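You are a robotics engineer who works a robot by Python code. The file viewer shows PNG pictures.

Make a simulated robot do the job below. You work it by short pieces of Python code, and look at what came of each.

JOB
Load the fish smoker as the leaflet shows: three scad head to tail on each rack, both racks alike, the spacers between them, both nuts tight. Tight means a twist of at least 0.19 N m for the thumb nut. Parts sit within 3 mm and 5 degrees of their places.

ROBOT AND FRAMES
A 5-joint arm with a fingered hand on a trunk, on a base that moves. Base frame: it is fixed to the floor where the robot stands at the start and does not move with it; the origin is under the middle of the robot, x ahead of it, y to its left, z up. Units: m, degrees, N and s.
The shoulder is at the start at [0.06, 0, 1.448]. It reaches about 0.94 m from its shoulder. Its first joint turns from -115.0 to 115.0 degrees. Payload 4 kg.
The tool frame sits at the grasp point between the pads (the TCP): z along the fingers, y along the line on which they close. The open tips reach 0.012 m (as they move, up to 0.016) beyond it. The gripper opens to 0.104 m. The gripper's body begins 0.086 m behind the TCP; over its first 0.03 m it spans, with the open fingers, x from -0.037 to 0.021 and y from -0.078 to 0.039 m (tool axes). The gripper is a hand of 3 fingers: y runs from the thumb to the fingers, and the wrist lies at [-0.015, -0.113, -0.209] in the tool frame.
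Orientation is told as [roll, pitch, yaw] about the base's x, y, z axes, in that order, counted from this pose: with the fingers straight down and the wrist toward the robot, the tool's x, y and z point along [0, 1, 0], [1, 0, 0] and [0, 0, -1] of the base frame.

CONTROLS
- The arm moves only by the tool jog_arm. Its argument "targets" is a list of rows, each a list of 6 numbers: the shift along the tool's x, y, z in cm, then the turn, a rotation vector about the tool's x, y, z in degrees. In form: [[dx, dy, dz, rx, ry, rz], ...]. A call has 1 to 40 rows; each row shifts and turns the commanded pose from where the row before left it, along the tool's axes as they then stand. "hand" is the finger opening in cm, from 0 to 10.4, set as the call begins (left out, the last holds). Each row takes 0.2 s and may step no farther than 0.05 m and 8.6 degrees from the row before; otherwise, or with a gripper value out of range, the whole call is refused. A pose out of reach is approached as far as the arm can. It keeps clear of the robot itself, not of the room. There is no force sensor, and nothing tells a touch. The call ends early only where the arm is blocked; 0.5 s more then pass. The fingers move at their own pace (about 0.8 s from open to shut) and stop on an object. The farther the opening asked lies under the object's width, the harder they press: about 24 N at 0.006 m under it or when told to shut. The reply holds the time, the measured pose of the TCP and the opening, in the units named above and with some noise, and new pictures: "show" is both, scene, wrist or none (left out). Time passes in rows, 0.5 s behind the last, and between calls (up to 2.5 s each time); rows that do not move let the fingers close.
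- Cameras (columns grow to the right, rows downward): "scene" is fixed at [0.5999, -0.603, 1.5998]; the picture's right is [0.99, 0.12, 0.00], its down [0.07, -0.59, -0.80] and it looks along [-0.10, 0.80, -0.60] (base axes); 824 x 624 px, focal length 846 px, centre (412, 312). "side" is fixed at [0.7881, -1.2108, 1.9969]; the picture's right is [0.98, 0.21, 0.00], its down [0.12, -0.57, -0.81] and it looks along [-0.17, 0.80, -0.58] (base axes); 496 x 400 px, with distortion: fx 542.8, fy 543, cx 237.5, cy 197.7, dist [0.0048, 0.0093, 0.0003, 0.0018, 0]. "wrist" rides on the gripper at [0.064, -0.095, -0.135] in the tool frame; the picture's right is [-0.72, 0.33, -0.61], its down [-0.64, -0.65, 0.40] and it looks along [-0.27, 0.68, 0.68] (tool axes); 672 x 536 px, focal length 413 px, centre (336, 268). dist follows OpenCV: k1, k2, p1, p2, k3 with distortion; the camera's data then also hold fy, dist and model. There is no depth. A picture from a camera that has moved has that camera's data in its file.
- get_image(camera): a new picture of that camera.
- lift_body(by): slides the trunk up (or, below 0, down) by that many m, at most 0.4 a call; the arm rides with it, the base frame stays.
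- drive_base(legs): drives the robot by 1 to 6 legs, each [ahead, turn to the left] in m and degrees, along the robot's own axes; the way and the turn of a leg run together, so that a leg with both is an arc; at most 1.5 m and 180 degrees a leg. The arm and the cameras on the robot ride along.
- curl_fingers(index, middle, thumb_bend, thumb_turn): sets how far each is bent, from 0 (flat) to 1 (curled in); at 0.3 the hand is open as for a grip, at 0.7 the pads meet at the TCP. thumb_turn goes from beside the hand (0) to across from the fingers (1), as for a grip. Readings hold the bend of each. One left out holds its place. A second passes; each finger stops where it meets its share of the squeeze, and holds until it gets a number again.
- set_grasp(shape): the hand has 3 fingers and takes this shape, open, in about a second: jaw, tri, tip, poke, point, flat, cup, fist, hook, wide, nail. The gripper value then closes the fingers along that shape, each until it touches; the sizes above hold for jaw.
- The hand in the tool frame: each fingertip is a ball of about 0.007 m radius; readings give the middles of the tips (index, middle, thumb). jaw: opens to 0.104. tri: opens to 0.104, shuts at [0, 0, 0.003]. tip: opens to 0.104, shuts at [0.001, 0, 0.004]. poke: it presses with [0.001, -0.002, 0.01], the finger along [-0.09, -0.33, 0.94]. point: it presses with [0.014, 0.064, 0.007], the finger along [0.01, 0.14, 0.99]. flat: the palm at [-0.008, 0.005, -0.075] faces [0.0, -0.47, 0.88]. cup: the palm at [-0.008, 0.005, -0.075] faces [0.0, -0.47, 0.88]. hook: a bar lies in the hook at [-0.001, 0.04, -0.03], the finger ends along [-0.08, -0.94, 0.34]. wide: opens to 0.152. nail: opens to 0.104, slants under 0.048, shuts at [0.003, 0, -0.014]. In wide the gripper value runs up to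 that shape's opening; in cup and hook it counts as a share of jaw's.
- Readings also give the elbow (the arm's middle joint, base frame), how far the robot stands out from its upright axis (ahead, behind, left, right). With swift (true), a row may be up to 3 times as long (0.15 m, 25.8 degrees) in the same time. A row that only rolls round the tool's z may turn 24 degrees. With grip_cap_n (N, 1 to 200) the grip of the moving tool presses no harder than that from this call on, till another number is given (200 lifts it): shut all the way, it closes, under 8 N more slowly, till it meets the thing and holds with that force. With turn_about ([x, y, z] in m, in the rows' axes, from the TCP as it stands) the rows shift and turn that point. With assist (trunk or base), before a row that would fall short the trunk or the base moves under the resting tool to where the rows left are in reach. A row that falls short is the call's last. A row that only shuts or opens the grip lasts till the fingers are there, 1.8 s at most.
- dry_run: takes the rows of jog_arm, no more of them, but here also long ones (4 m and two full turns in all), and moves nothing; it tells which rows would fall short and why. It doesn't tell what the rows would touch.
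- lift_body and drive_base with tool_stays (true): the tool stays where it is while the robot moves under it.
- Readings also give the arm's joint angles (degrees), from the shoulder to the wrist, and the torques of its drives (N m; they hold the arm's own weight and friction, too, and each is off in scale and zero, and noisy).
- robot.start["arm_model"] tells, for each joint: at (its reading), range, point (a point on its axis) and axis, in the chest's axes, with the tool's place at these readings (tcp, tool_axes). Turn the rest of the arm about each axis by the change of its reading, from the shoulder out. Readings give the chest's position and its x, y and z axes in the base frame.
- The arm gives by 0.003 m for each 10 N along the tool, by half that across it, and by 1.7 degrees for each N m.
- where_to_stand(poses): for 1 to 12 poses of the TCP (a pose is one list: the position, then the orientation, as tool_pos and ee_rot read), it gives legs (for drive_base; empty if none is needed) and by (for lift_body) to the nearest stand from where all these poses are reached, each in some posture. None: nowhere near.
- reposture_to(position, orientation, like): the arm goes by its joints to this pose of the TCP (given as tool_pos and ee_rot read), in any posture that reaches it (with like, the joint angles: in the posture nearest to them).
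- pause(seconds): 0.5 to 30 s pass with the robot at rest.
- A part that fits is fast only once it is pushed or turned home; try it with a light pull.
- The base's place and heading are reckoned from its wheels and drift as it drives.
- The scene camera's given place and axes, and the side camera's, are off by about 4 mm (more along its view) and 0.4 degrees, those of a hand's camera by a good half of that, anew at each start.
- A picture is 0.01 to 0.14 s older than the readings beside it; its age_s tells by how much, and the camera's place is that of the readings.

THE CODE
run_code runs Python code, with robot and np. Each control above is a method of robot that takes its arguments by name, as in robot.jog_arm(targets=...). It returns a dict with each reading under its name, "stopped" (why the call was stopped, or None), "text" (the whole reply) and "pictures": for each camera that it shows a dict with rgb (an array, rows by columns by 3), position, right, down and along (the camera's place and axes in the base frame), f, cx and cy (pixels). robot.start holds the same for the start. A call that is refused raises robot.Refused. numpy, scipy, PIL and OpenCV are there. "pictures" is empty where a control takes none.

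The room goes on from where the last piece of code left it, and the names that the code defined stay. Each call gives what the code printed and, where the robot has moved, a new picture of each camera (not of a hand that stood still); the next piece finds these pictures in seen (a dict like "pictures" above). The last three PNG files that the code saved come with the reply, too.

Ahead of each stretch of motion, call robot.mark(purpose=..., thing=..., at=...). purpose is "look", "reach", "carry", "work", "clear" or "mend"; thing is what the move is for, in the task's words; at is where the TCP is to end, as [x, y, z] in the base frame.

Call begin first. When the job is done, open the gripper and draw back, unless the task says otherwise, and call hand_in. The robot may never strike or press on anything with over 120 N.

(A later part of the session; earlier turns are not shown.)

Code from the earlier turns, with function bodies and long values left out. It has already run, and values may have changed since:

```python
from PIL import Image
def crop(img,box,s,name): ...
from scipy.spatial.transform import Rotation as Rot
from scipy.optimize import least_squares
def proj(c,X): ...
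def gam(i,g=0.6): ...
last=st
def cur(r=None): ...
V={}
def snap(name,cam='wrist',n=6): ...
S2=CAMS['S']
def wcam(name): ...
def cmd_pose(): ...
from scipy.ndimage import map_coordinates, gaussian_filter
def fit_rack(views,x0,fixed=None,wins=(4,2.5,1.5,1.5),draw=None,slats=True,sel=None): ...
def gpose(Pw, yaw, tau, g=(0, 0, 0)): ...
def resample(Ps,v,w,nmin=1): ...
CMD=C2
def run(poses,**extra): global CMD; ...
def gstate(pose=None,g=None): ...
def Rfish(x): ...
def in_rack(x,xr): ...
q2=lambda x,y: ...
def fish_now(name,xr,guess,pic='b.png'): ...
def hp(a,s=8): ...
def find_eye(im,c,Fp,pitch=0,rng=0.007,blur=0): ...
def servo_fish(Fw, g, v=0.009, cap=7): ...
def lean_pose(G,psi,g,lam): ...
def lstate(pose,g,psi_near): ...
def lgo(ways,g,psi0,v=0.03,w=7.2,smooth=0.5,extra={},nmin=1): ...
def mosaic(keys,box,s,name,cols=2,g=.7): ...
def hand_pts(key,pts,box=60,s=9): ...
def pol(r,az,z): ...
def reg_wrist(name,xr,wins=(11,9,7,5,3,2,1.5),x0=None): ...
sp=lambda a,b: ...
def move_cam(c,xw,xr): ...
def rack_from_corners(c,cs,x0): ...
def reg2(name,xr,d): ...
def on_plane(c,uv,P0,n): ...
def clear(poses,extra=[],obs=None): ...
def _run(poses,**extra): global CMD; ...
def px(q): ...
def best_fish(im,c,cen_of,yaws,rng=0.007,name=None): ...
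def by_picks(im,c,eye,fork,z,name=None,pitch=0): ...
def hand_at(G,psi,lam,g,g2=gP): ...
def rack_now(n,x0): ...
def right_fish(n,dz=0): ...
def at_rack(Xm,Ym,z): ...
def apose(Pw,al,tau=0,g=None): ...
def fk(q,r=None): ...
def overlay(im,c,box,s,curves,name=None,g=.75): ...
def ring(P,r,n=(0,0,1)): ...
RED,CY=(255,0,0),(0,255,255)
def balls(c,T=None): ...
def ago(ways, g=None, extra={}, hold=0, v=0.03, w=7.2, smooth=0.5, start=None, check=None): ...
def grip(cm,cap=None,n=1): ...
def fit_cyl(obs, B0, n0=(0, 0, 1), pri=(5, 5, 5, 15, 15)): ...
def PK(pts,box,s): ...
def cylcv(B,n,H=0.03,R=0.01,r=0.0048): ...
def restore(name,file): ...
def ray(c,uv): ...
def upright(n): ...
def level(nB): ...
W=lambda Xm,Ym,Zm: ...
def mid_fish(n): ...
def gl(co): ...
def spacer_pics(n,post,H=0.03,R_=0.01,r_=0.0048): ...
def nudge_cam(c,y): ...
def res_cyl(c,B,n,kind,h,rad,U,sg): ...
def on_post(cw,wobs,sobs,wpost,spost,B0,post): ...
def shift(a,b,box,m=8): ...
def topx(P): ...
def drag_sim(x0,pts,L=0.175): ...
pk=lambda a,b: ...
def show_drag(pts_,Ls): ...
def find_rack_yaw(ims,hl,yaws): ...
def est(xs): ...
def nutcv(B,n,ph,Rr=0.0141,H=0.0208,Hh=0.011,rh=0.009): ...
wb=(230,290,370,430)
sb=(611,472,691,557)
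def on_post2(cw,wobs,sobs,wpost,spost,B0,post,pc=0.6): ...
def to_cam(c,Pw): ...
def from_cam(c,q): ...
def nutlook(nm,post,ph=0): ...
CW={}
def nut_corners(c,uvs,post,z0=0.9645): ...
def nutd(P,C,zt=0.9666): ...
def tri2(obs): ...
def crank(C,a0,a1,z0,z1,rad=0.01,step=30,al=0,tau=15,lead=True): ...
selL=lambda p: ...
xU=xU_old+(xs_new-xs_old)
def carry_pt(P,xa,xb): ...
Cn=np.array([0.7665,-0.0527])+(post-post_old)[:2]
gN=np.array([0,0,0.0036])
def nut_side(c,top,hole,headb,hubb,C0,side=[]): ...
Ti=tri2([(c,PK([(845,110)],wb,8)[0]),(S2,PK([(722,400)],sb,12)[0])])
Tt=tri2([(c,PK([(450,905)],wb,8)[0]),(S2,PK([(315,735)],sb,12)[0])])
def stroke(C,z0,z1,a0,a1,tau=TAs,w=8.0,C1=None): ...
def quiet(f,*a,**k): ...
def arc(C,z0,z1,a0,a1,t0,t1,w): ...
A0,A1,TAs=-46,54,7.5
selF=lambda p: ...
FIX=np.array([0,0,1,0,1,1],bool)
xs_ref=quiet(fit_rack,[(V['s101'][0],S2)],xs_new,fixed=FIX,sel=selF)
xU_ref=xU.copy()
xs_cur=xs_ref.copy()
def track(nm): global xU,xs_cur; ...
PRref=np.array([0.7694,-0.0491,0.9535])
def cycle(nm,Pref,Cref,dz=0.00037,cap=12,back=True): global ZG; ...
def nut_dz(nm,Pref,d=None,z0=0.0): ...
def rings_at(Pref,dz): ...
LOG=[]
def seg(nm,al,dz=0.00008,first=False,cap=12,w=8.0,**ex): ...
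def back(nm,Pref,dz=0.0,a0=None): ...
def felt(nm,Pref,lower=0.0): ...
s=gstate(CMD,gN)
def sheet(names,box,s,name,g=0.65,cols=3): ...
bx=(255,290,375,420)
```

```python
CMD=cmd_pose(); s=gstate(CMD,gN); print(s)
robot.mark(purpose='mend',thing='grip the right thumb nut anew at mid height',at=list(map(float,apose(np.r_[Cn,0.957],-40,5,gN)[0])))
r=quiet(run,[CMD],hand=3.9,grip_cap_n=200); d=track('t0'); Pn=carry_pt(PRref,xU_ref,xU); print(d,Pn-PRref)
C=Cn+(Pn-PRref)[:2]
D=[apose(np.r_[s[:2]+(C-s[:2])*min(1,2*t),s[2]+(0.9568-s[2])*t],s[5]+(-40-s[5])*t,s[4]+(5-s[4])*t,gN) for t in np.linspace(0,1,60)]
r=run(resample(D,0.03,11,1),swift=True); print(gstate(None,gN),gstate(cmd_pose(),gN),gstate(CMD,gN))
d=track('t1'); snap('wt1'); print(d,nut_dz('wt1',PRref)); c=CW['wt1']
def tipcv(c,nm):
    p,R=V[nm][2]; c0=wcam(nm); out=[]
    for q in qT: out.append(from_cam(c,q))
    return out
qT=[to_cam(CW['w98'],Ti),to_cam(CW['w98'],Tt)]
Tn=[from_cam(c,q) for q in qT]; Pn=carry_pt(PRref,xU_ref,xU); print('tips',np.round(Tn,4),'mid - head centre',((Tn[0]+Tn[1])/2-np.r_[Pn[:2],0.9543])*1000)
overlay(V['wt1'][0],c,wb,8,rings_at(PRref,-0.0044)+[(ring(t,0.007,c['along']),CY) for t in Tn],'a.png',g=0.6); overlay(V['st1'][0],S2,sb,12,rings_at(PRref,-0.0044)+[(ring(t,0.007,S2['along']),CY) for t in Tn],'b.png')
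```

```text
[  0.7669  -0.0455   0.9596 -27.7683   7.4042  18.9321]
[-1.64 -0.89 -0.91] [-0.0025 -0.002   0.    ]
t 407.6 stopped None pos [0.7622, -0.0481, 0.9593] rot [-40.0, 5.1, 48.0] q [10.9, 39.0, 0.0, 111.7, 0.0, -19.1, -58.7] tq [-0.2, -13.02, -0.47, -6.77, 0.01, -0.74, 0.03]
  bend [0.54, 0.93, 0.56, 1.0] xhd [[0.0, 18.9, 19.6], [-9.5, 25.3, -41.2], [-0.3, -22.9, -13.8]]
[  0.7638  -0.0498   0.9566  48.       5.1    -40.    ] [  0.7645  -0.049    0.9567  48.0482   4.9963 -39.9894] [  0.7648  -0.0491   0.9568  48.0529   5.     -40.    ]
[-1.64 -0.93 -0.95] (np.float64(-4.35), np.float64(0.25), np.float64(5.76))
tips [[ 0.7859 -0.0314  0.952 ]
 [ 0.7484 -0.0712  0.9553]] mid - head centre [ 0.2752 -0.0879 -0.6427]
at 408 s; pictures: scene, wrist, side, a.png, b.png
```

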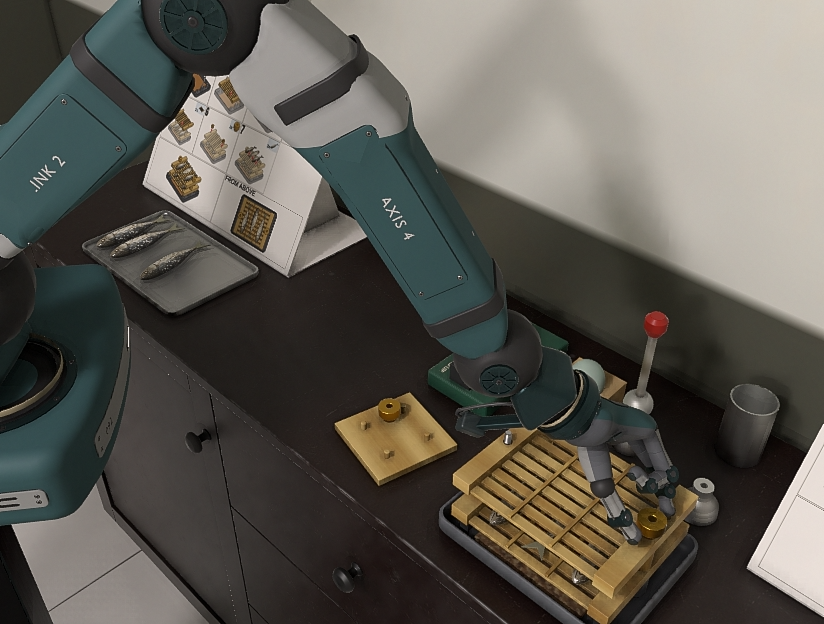

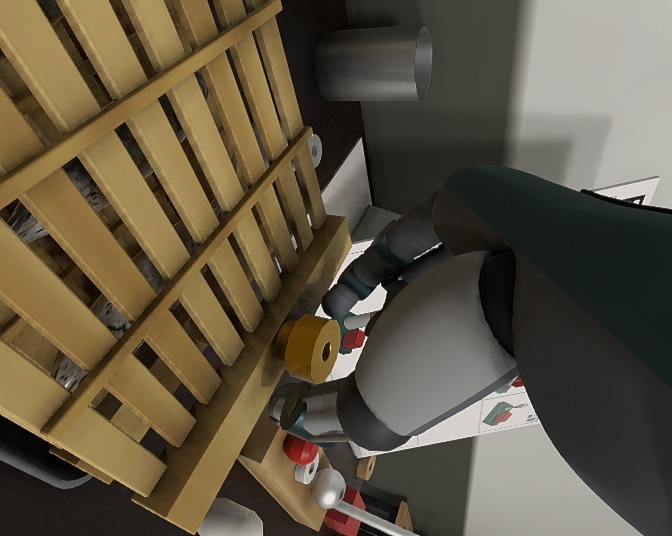

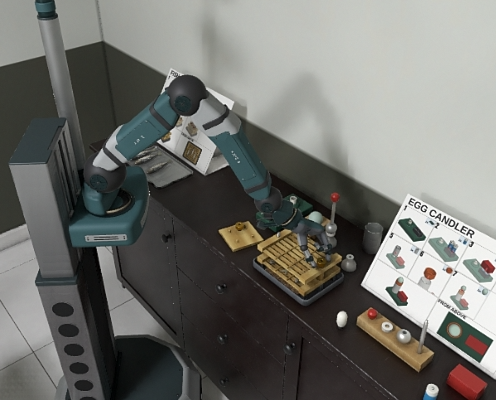

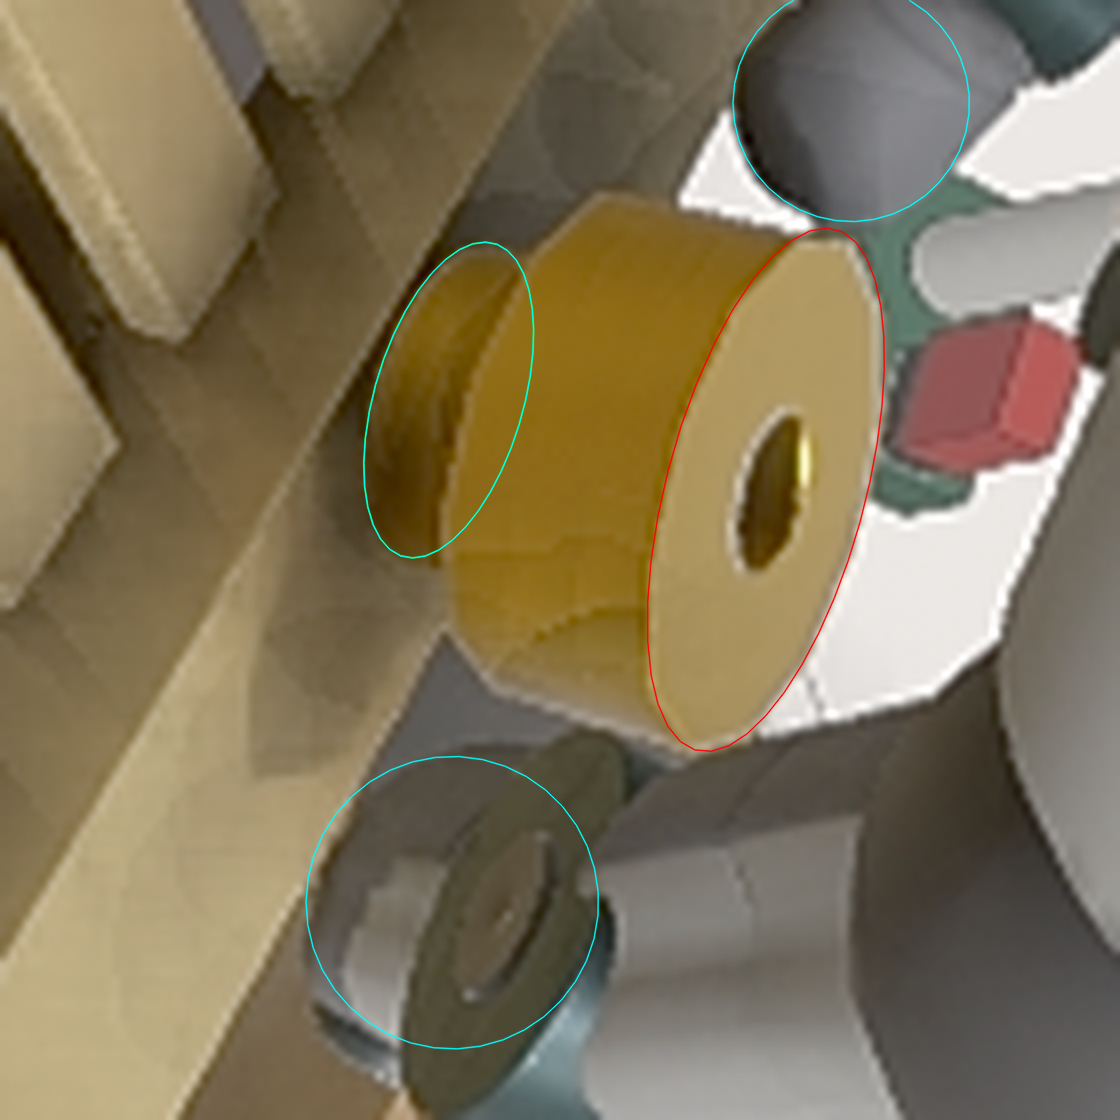

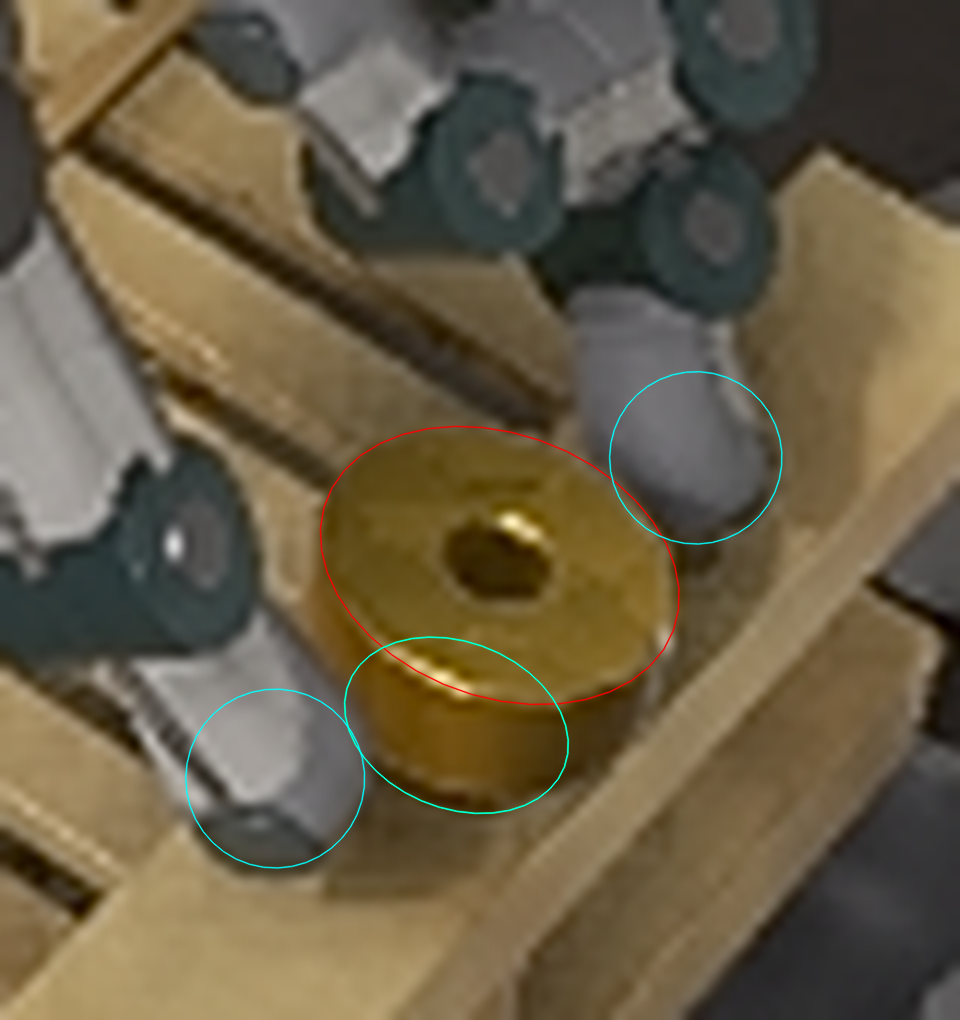

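```python
def nut_phase(nm,Pref,xr=None,ztop=0.9598,d=None,show=None):
    xr=xU if xr is None else xr
    al=gstate(V[nm][2],gN)[5]
    if d is None: d=np.array([np.interp(al,[-46,0,20,54],v) for v in np.array([[-0.0024,0.0026,0.0035,0.39,0.5,-0.07],[-0.0013,-0.0018,0.002,0.2,0.4,0.2],[-0.0018,-0.0027,0.002,0.4,0.45,0.33],[-0.002,-0.003,0.001,0.3,0.6,0.45]]).T])
    c=quiet(reg2,nm,xr,d); CW[nm]=c; im=V[nm][0].astype(float); C=carry_pt(Pref,xU_ref,xr)[:2]
    gx=[gaussian_filter(im[...,k],0.6,order=(0,1)) for k in range(3)]; gy=[gaussian_filter(im[...,k],0.6,order=(1,0)) for k in range(3)]
    gold=gaussian_filter(((im[...,0]-im[...,2])/(im[...,0]+1)>0.55).astype(float),0.5)
    def pts(y):
        t=np.radians(y[2]+30*np.arange(13)); Vx=np.c_[C[0]+y[0]*1e-3+0.014*np.cos(t),C[1]+y[1]*1e-3+0.014*np.sin(t),np.full(13,ztop+y[3]*1e-3)]
        f=np.linspace(0.08,0.92,8); Pp=(Vx[:-1,None]*(1-f)[None,:,None]+Vx[1:,None]*f[None,:,None]).reshape(-1,3); U=proj(c,Pp); Uv=proj(c,Vx); Tn_=np.repeat(np.diff(Uv,axis=0),8,0); N=np.c_[Tn_[:,1],-Tn_[:,0]]; N/=np.linalg.norm(N,axis=1)[:,None]
        N*=np.sign(((U-Uv[:-1].mean(0))*N).sum(1))[:,None]; return U-0.5,N,Vx
    def score(y):
        U,N,_=pts(y); co=[U[:,1],U[:,0]]
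        e=np.sqrt(sum((map_coordinates(gx[k],co,order=1)*N[:,0]+map_coordinates(gy[k],co,order=1)*N[:,1])**2 for k in range(3)))
        Ui=U-2*N; w=map_coordinates(gold,[Ui[:,1],Ui[:,0]],order=1)
        return -(w*np.minimum(e,30)**0.7).mean()+0.02*(y[0]**2+y[1]**2+y[3]**2)
    from scipy.optimize import minimize
    cand=sorted((score([a,b,p_,0]),a,b,p_) for a in(-1,-0.5,0,0.5,1) for b in(-1,-0.5,0,0.5,1) for p_ in range(0,30,5))[:4]
    best=min((minimize(score,[a,b,p_,0],method='Nelder-Mead',options=dict(initial_simplex=np.array([a,b,p_,0])+np.vstack([np.zeros(4),np.diag([.3,.3,3,.3])]),xatol=.02,fatol=.002)) for _,a,b,p_ in cand),key=lambda s:s.fun)
    y=best.x; Tn_=[from_cam(c,q) for q in qT]; mid=((Tn_[0]+Tn_[1])/2-np.r_[C+y[:2]*1e-3,ztop+y[3]*1e-3-0.0055])*1000
    return dict(ph=round((y[2]-xr[3])%30,1),off=y[[0,1,3]].round(1).tolist(),sc=round(-best.fun,2),mid=mid.round(1).tolist(),cv=[(pts(y)[2][:-1],RED)])
LG={l[0]:l for l in LOG}; ims=[]
for nm in ['n12_0','n12_1','n12_2','n13_0','n13_1','n13_2','n14_0','n14_1','n14_2']:
    d=LG[nm][4]; xr=xU_ref+np.array([d[0]*1e-3,d[1]*1e-3,0,d[2],0,0]); o=nut_phase('w'+nm,PRref,xr)
    print(nm,'yaw',LG[nm][5][3].round(1),{k:v for k,v in o.items() if k!='cv'},'phase-yaw',round((o['ph']-LG[nm][5][3])%30,1)); ims.append(overlay(V['w'+nm][0],CW['w'+nm],bx,3.6,o['cv'],g=0.65))
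Image.fromarray(np.vstack([np.hstack(ims[i:i+3]) for i in range(0,9,3)])).save('a.png')
```

```text
n12_0 yaw 31.4 {'ph': np.float64(23.6), 'off': [0.7, 0.5, -0.2], 'sc': np.float64(5.67), 'mid': [-0.4, 3.3, 1.2]} phase-yaw 22.2
n12_1 yaw 1.6 {'ph': np.float64(22.9), 'off': [-0.0, 0.4, 0.5], 'sc': np.float64(4.81), 'mid': [0.7, 3.0, 0.8]} phase-yaw 21.3
n12_2 yaw -27.7 {'ph': np.float64(25.5), 'off': [0.2, 0.4, -0.1], 'sc': np.float64(5.37), 'mid': [1.5, 2.8, 1.6]} phase-yaw 23.2
n13_0 yaw 31.3 {'ph': np.float64(20.4), 'off': [0.4, 0.3, -0.2], 'sc': np.float64(5.48), 'mid': [-0.8, 2.5, 1.4]} phase-yaw 19.1
n13_1 yaw 1.5 {'ph': np.float64(21.2), 'off': [0.1, 0.7, 0.3], 'sc': np.float64(5.04), 'mid': [0.1, 2.3, 1.3]} phase-yaw 19.7
n13_2 yaw -28.0 {'ph': np.float64(24.7), 'off': [-0.3, 1.1, 1.2], 'sc': np.float64(5.52), 'mid': [1.2, 2.1, 0.7]} phase-yaw 22.7
n14_0 yaw 31.4 {'ph': np.float64(24.7), 'off': [-0.1, 0.4, 0.1], 'sc': np.float64(5.22), 'mid': [-0.1, 3.1, 2.5]} phase-yaw 23.3
n14_1 yaw 1.7 {'ph': np.float64(27.6), 'off': [-0.0, 0.4, 0.2], 'sc': np.float64(4.58), 'mid': [0.5, 3.2, 3.0]} phase-yaw 25.9
n14_2 yaw -27.7 {'ph': np.float64(20.8), 'off': [0.1, 0.7, 0.3], 'sc': np.float64(3.08), 'mid': [3.9, 5.9, 3.4]} phase-yaw 18.5
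at 408 s; pictures: a.png
```

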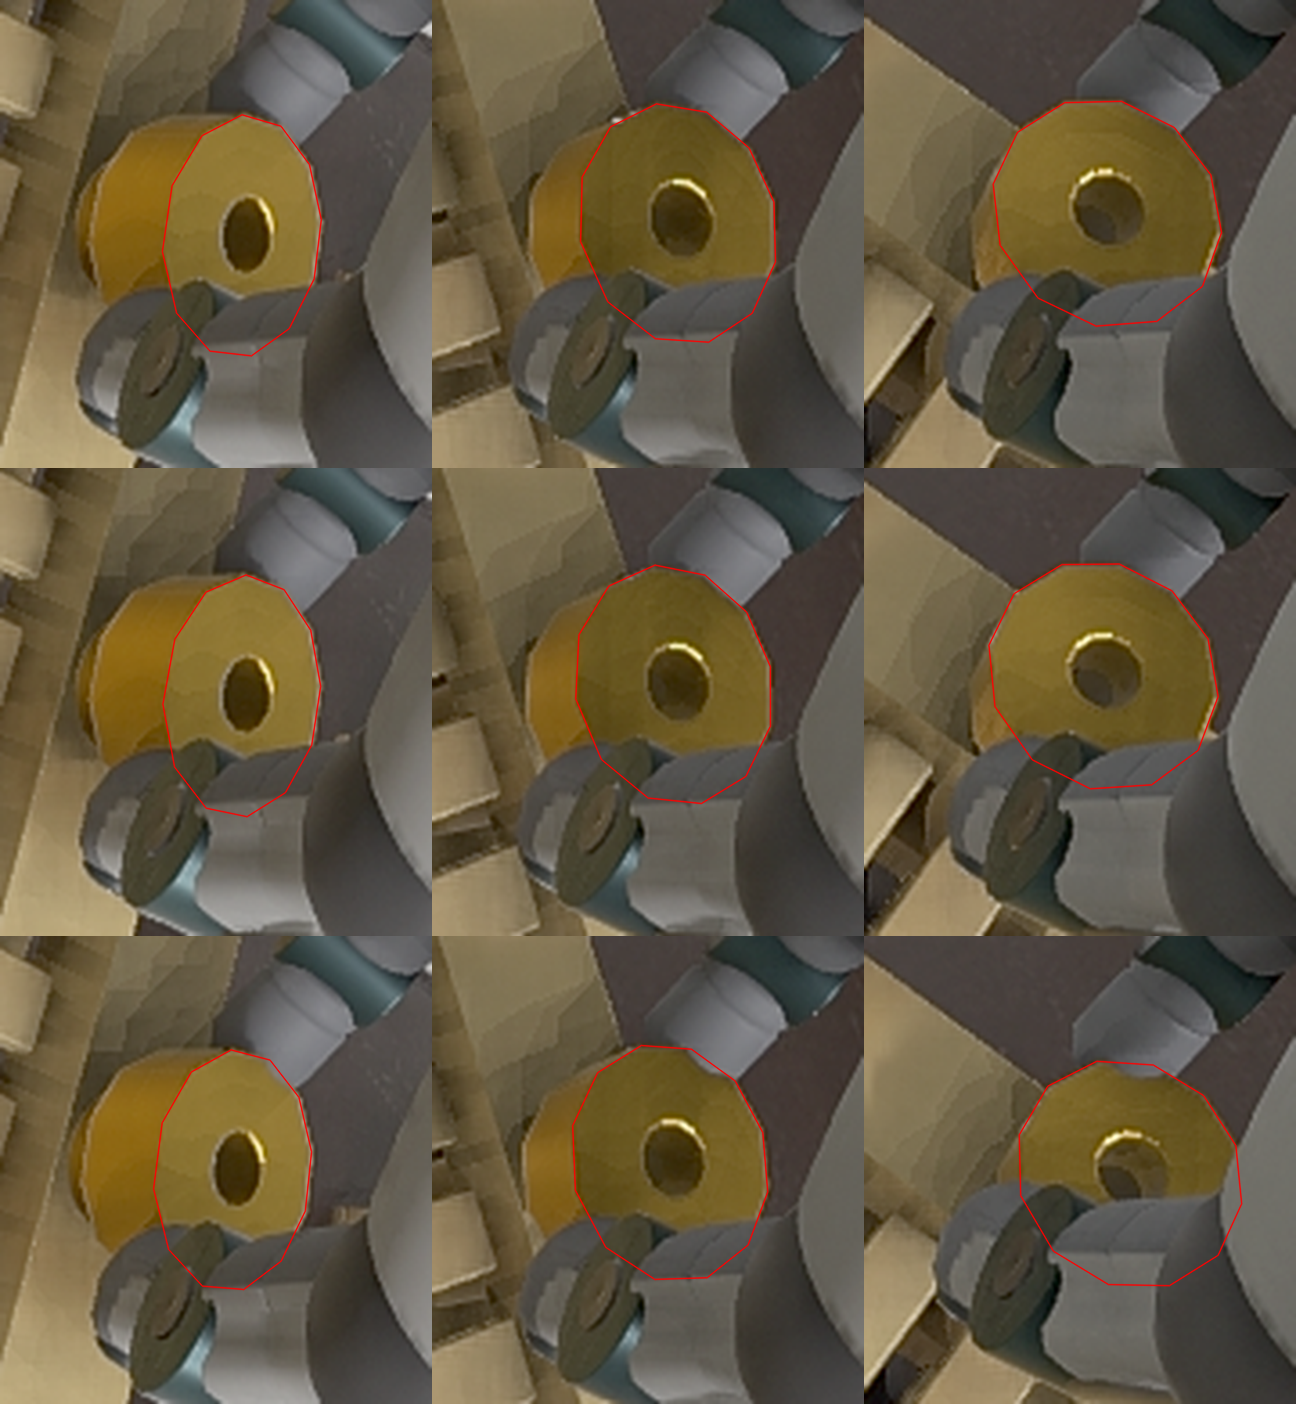

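```python
def al_for(P,yaw,tau): return gpose(P,yaw,tau,gN)[2]
def tighten(nm,P,yaw,Pref,tau=5,first=False,w=6.0,hand=0.0,cap=200):
    global CMD
    CMD=cmd_pose(); s=gstate(CMD,gN); al=al_for(P,yaw,tau); drift=(s[:3]-P)*1000
    D=[apose(s[:3]+(P-s[:3])*min(1,2.5*t),s[5]+(al-s[5])*t,s[4]+(tau-s[4])*t,gN) for t in np.linspace(0,1,40)]
    ps=resample(D,0.03,w,2); ex={}
    if first: ps=[CMD]+ps; ex=dict(hand=hand,grip_cap_n=cap)
    r=quiet(run,ps,**ex); d=track(nm); snap('w'+nm,n=4); g=gstate(None,gN); tq=r['joint torques']; T=np.array(r['fingertips'])[[0,2]]*1000
    o=nut_phase('w'+nm,Pref); LOG.append((nm,al,tq,T,d,g,o))
    print(nm,'t',r['time_s'],r['stopped'],'al',round(al,1),'yaw',g[3].round(1),'drift',drift.round(1),'read-P',((g[:3]-P)*1000).round(1),'tq',[tq[i] for i in(0,1,3,5,6)],'tips',T.round(1).tolist(),'smoker',d,'\n     phase',o['ph'],'off',o['off'],'mid',o['mid'],'sc',o['sc']); return r,d,o
o=nut_phase('wt1',PRref); print({k:v for k,v in o.items() if k!='cv'}); im0=overlay(V['wt1'][0],CW['wt1'],bx,5,o['cv'],g=0.65)
Pt=np.r_[C,0.9568-0.0015]
robot.mark(purpose='work',thing='tighten the right thumb nut',at=list(map(float,apose(Pt,0,5,gN)[0])))
r,d,o=tighten('t2',Pt,33,PRref,first=True)
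Image.fromarray(np.hstack([im0,overlay(V['wt2'][0],CW['wt2'],bx,5,o['cv'],g=0.65)])).save('a.png')
```

```text
{'ph': np.float64(20.6), 'off': [1.1, -0.5, -0.7], 'sc': np.float64(9.52), 'mid': [-0.8, 0.4, 0.1]}
t2 t 410.1 None al -22.2 yaw 33.0 drift [-0.3  0.1  1.4] read-P [-0.9  2.1  0.9] tq [4.03, -13.83, -9.14, -1.27, -0.15] tips [[1.9, 16.1, 3.4], [-1.3, -19.3, 2.4]] smoker [-1.4  -0.51 -1.21] 
     phase 18.1 off [1.0, 0.2, -0.8] mid [-2.0, 3.7, -1.0] sc 5.65
at 410 s; pictures: scene, wrist, side, a.png
```

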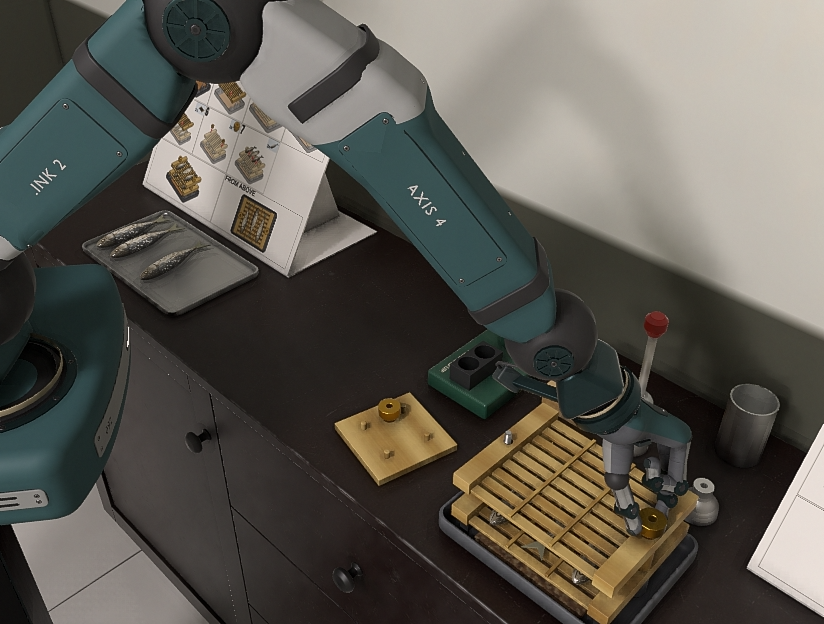

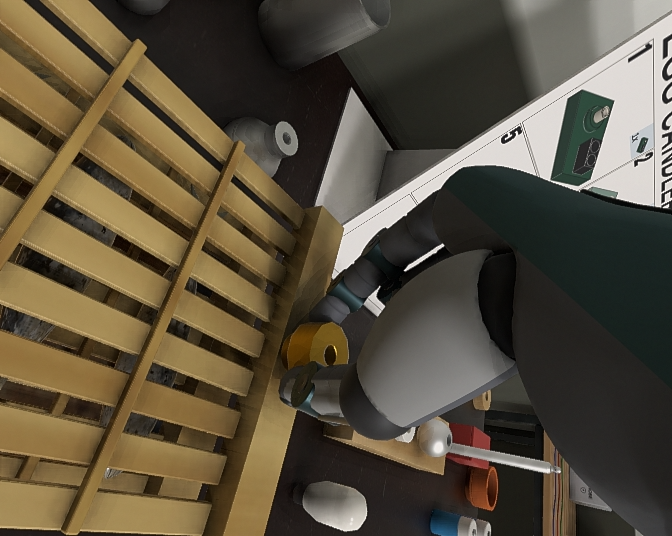

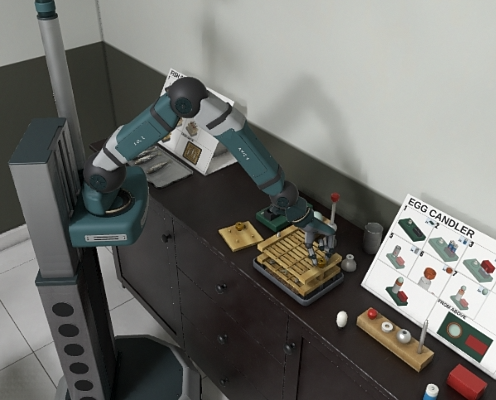

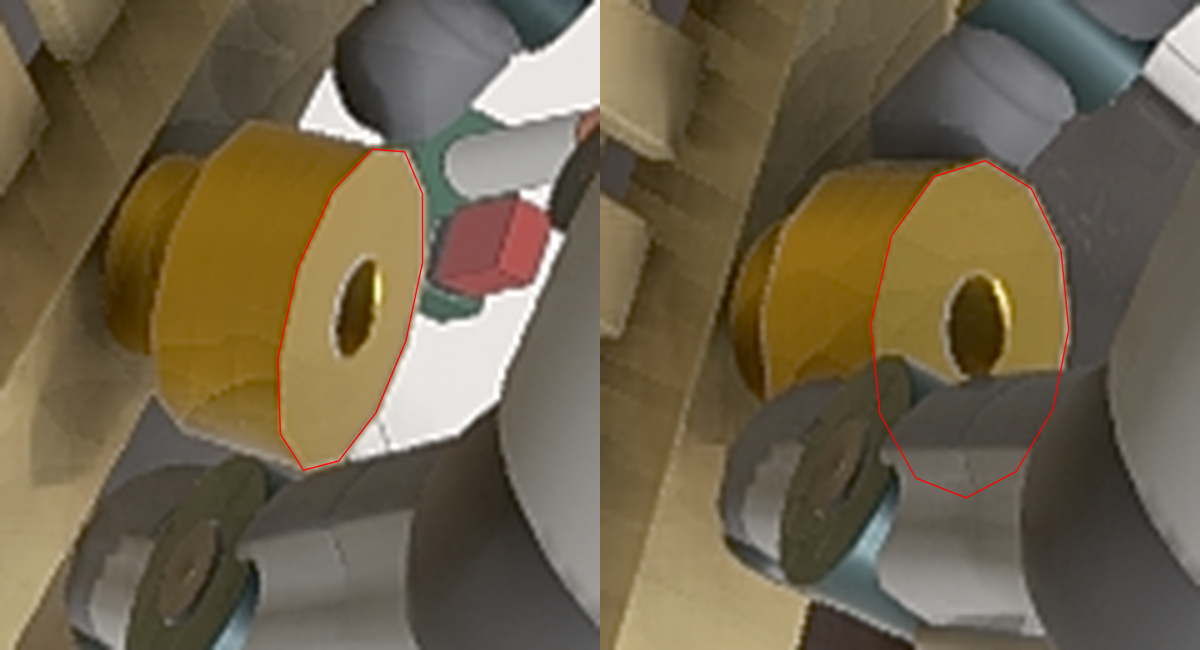

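```python
AM=robot.start['arm_model']; JI=[0,1,3,5,6]
def chain(r):
    q=np.array(r['joint angles']); Cc=np.array(r['chest position']); Ca=np.array(r['chest axes']).T
    Rw=np.eye(3); tw=np.zeros(3); ax=[]; pt=[]; Rs=[]
    for i in JI:
        a=np.array(AM['axis'][i]); a/=np.linalg.norm(a); p0=np.array(AM['point'][i]); aw=Rw@a; pw=Rw@p0+tw; ax.append(Ca@aw); pt.append(Cc+Ca@pw)
        Q=Rot.from_rotvec(aw*np.radians(q[i]-AM['at'][i])).as_matrix(); Rw=Q@Rw; tw=Q@(tw-pw)+pw; Rs.append(Ca@Rw)
    return np.array(ax),np.array(pt),Rs,Cc+Ca@(Rw@np.array(AM['tcp'])+tw)
print(chain(last)[3],last['tool_pos'],last['chest axes'])
def feats(r):
    ax,pt,Rs,tcp=chain(r); g=np.array([0,0,1.])
    return [np.r_[1,np.concatenate([np.cross(Rs[k].T@g,Rs[k].T@ax[j]) for k in range(j,5)])] if j>0 else np.array([1.]) for j in range(5)]
seenT={}
for k,v in V.items():
    if len(v)>3 and isinstance(v[3],dict) and 'joint torques' in v[3]: seenT[v[3]['time_s']]=(k,v[3])
print(len(seenT))
free=[(k,r) for t,(k,r) in sorted(seenT.items()) if (t<243.3 or k[1:] in('96','98','101','t1') or (k[1]=='n' and '_' not in k))]
GM=[]
for j in range(5):
    A=np.array([feats(r)[j] for k,r in free]); b=np.array([r['joint torques'][JI[j]] for k,r in free])
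    s=least_squares(lambda x:np.r_[(A@x-b)/[0.5,0.4,0.3,0.08,0.04][j],x*0.02],np.zeros(A.shape[1]),loss='cauchy'); GM.append(s.x); e=A@s.x-b
    print(j,len(b),'mad',np.median(abs(e)).round(3),'last',e[-14:].round(2))
def wrench(r,P=None,Rt=None,pr=True):
    ax,pt,Rs,tcp=chain(r); p,R=cur(r); P=tcp+R@gN; f=feats(r); e=np.array([r['joint torques'][JI[j]]-f[j]@GM[j] for j in range(5)])
    J=np.array([np.r_[np.cross(ax[j],P-pt[j]),ax[j]] for j in range(5)]); y=R[:,1]; h=np.cross(y,[0,0,1.]); h/=np.linalg.norm(h)
    Bm=np.zeros((6,6)); Bm[:3,:3]=np.eye(3)*15; Bm[3:,3]=[0,0,1.0]; Bm[3:,4]=h*0.12; Bm[3:,5]=y*0.02
    N=np.diag(np.array([0.55,0.4,0.3,0.08,0.04])**2); H=J@Bm; K=H.T@np.linalg.inv(H@H.T+N); x=K@e; cov=Bm@(np.eye(6)-K@H)@Bm.T; W=Bm@x
    if pr: print('  F',W[:3].round(1),'M',W[3:].round(2),'cw twist',(-W[5]).round(2),'+-',np.sqrt(cov[5,5]).round(2),'e',e.round(2))
    return W
for t,(k,r) in sorted(seenT.items()):
    if t>243.3 and (k,r) not in [(a,b) for a,b in free if a==k]: print(k,end=''); wrench(r)
```

```text
[ 0.7633 -0.0451  0.9583] [0.7634, -0.0457, 0.9595] [[0.9625, 0.2711, 0.0003], [-0.2711, 0.9625, -0.0007], [-0.0005, 0.0006, 1.0]]
138
0 111 mad 0.279 last [-0.18 -0.31 -0.4   0.57  0.44  0.06 -0.72 -0.2  -0.03 -0.41 -0.27 -0.2  -0.51  0.6 ]
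1 111 mad 0.235 last [ 0.48 -0.14 -0.23 -0.17  0.35 -0.18  0.04  0.17 -0.08 -0.12 -0.2   0.36 -0.32 -0.01]
2 111 mad 0.204 last [-0.24 -0.11  0.37 -0.33 -0.34 -0.13  0.36  0.07  0.19  0.15  0.08 -0.12  0.02  0.41]
3 111 mad 0.07 last [ 0.12  0.02 -0.05  0.02 -0.11  0.03 -0.06  0.06  0.02  0.08 -0.03 -0.1  -0.08  0.  ]
4 111 mad 0.025 last [ 0.04 -0.01 -0.02 -0.07  0.01  0.02  0.03  0.03 -0.   -0.04  0.01 -0.06 -0.   -0.02]
s93  F [-0.6  0.3  1.4] M [-0.02 -0.05 -0.01] cw twist 0.01 +- 0.07 e [-0.2  -0.84 -0.02 -0.15  0.02]
s94  F [-1.   0.4  0.3] M [ 0.    0.01 -0.01] cw twist 0.01 +- 0.07 e [-0.28  0.05  0.32  0.18  0.01]
s95  F [-0.8 -0.8 -0.4] M [-0.03 -0.03 -0.09] cw twist 0.09 +- 0.12 e [ 0.57  0.51  0.62  0.12 -0.  ]
s97  F [ 0.  -2.4 -4.7] M [ 0.   -0.08 -0.05] cw twist 0.05 +- 0.05 e [ 1.49  2.26  2.09  0.12 -0.07]
s99  F [-2.1  0.1  1.3] M [ 0.01 -0.01 -0.05] cw twist 0.05 +- 0.12 e [-0.08 -0.29  0.55  0.15  0.06]
s100  F [-0.2 -1.6 -0.3] M [-0.02 -0.02 -0.23] cw twist 0.23 +- 0.16 e [1.22 0.42 0.28 0.02 0.1 ]
wn10_0  F [0.  0.5 0.4] M [ 0.03 -0.05  0.03] cw twist -0.03 +- 0.07 e [-0.35 -0.49  0.13 -0.15  0.01]
wn10_1  F [ 0.6 -0.2  0.8] M [-0.    0.02 -0.08] cw twist 0.08 +- 0.06 e [ 0.23 -0.54 -0.67 -0.16  0.07]
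wn10_2  F [-3.3  0.8  1.3] M [-0.01 -0.03 -0.03] cw twist 0.03 +- 0.07 e [-0.58 -0.14  1.24  0.48 -0.03]
wn10_3  F [-4.3  0.3  0.5] M [ 0.   0.  -0.3] cw twist 0.3 +- 0.17 e [-0.02  0.69  1.79  0.45  0.09]
wn11_0  F [-1.5  0.7 -0.6] M [-0.01  0.01 -0.03] cw twist 0.03 +- 0.07 e [-0.45  0.73  0.83  0.4   0.07]
wn11_1  F [-4.   0.3  0.3] M [ 0.   -0.08 -0.09] cw twist 0.09 +- 0.06 e [-0.21  0.35  2.13  0.73  0.04]
wn11_2  F [-4.9  0.9  1.6] M [-0.   -0.01 -0.11] cw twist 0.11 +- 0.07 e [-0.61  0.1   1.76  0.81  0.01]
wn11_3  F [-6.8  1.3  0.3] M [ 0.05  0.04 -0.08] cw twist 0.08 +- 0.17 e [-0.91  0.97  2.85  0.9  -0.06]
wn12_0  F [-0.6 -0.5 -0.7] M [-0.    0.01 -0.08] cw twist 0.08 +- 0.07 e [0.38 0.64 0.54 0.24 0.06]
wn12_1  F [-1.4  0.2 -1.1] M [ 0.   -0.07 -0.05] cw twist 0.05 +- 0.06 e [-0.13  0.67  1.36  0.29  0.03]
wn12_2  F [-3.4 -0.1 -0.1] M [ 0.01  0.01 -0.06] cw twist 0.06 +- 0.07 e [ 0.04  0.86  1.55  0.73 -0.04]
wn12_3  F [-8.4  1.8  0.9] M [ 0.    0.   -0.25] cw twist 0.25 +- 0.17 e [-1.09  1.37  3.49  0.88 -0.02]
wn13_0  F [ 0.2  0.3 -0.1] M [-0.02  0.03 -0.06] cw twist 0.06 +- 0.07 e [-0.13  0.14 -0.27  0.01  0.05]
wn13_1  F [-0.2 -2.8  0.9] M [-0.    0.02 -0.08] cw twist 0.08 +- 0.06 e [ 1.76 -0.38 -0.32  0.03 -0.03]
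wn13_2  F [-2.3 -0.8 -0.2] M [-0.02 -0.04 -0.09] cw twist 0.09 +- 0.07 e [ 0.51  0.55  1.38  0.44 -0.02]
wn13_3  F [-6.1  1.4 -0.6] M [ 0.04  0.04 -0.17] cw twist 0.17 +- 0.17 e [-0.85  1.45  2.9   1.   -0.03]
wn14_0  F [-1.8 -1.3 -0.4] M [ 0.04 -0.08 -0.03] cw twist 0.03 +- 0.07 e [0.75 0.3  1.49 0.3  0.02]
wn14_1  F [-3.4 -1.  -2.4] M [ 0.   -0.02 -0.1 ] cw twist 0.1 +- 0.06 e [ 0.61  2.11  2.54  0.93 -0.01]
wn14_2  F [-7.2 -2.6 -1.4] M [-0.05 -0.09 -0.14] cw twist 0.14 +- 0.07 e [ 1.5   2.16  4.39  1.49 -0.19]
st0  F [-0.1  0.5  0.4] M [0.02 0.03 0.07] cw twist -0.07 +- 0.07 e [-0.38 -0.13 -0.31  0.03 -0.03]
wt2  F [ 4.6 -5.5 -1. ] M [-0.04  0.06 -0.15] cw twist 0.15 +- 0.08 e [ 3.63 -0.17 -2.03 -0.67 -0.16]
at 410 s; pictures: none, as the robot has not moved
```

```python
Pt=Pt+[-0.0009,0.0012,-0.0008]
r,d,o=tighten('t3',Pt,18,PRref); wrench(r)
im0=overlay(V['wt3'][0],CW['wt3'],bx,7,o['cv'],g=0.65); Image.fromarray(im0).save('a.png'); crop(gam(V['st3'][0],0.7),sb,10,'b.png')
```

```text
t3 t 411.3 None al -10.6 yaw 18.1 drift [ 1.2 -1.2  1.2] read-P [ 0.2  1.5 -0.9] tq [1.88, -14.57, -7.37, -0.46, -0.15] tips [[2.1, 5.3, 0.1], [7.6, -0.9, -2.5]] smoker [-2.07 -8.1  -3.8 ] 
     phase 7.8 off [0.9, 0.0, -0.0] mid [1.9, 14.5, -4.5] sc 2.86
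  F [-0.9 -2.6  1.3] M [-0.    0.    0.06] cw twist -0.06 +- 0.06 e [ 1.48 -0.52 -0.01  0.1  -0.15]
at 411 s; pictures: scene, wrist, side, a.png, b.png
```

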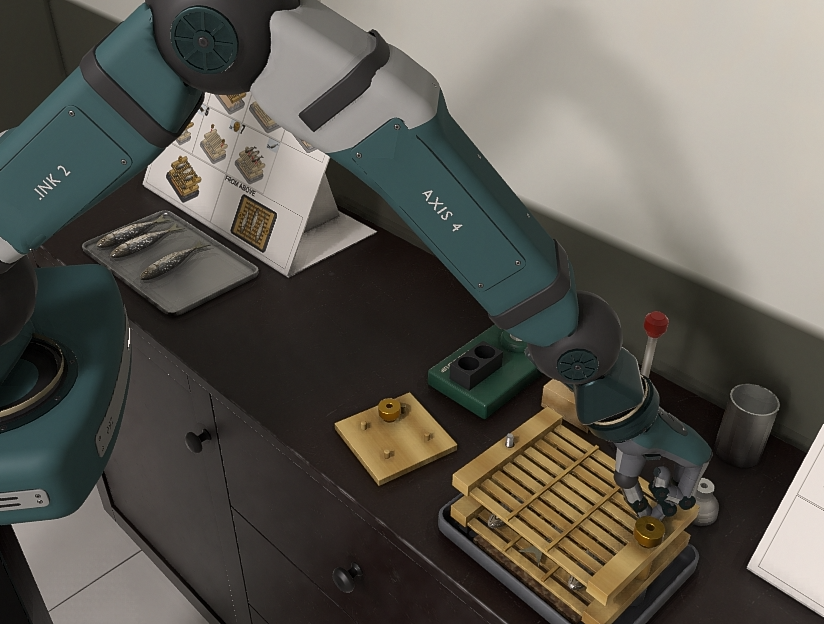

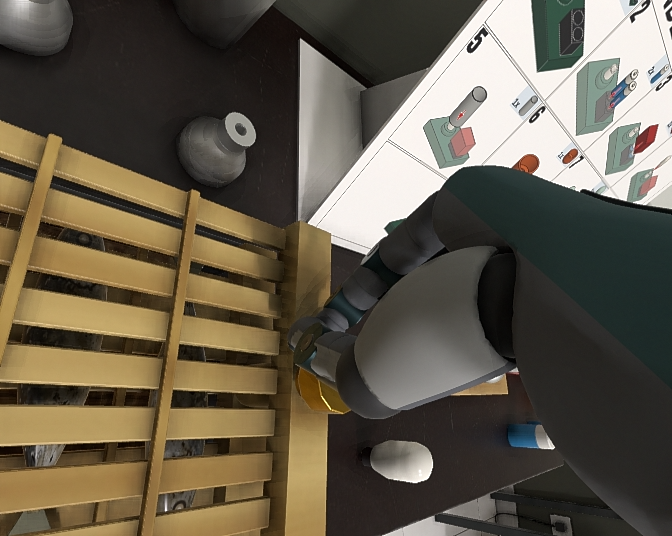

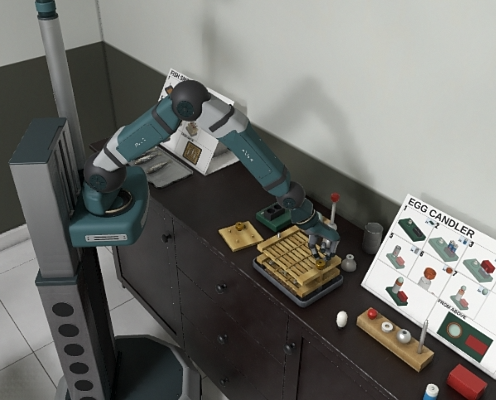

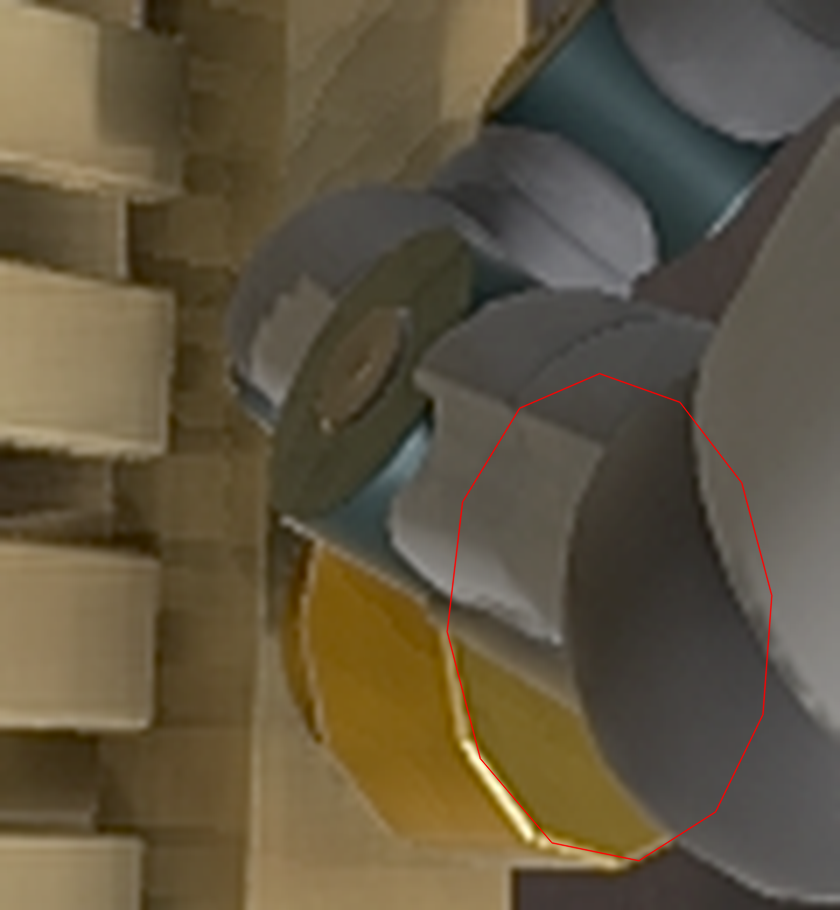

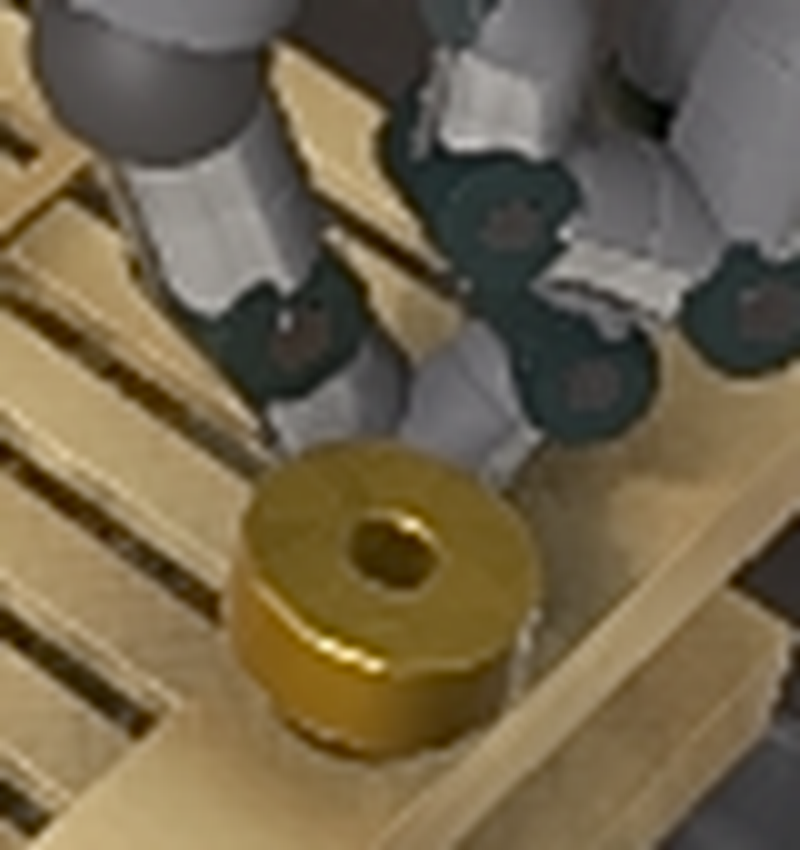

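```python
ims,_=snap('st4','scene',8)
xs=fit_rack([(ims,S2)],xs_cur,fixed=FIX,sel=lambda p:p[0]<0.02 or p[1]<-0.03,wins=(6,4,2.5,1.5)); print((xs-xs_ref)*[1e3,1e3,1e3,1,1,1]); xs_cur=xs; xU=xU_ref+(xs_cur-xs_ref)
Pn=carry_pt(PRref,xU_ref,xU); print(Pn,xU)
bxs=(425,385,725,624)
crop(gam(ims,0.6),bxs,4,'a.png'); crop(gam(V['s96'][0],0.6),bxs,4,'b.png')
im,_=snap('d4','side',6); crop(gam(im,0.7),(220,190,390,330),6,'c.png')
```

```text
rack fit n [156] med 0.09
[-1.9774 -7.9478  0.0018 -3.8091 -0.0019 -0.0061]
[ 0.7639 -0.0616  0.9535] [  0.697   -0.006    0.94   -40.1763  -0.0032  -0.0014]
at 411 s; pictures: a.png, b.png, c.png
```

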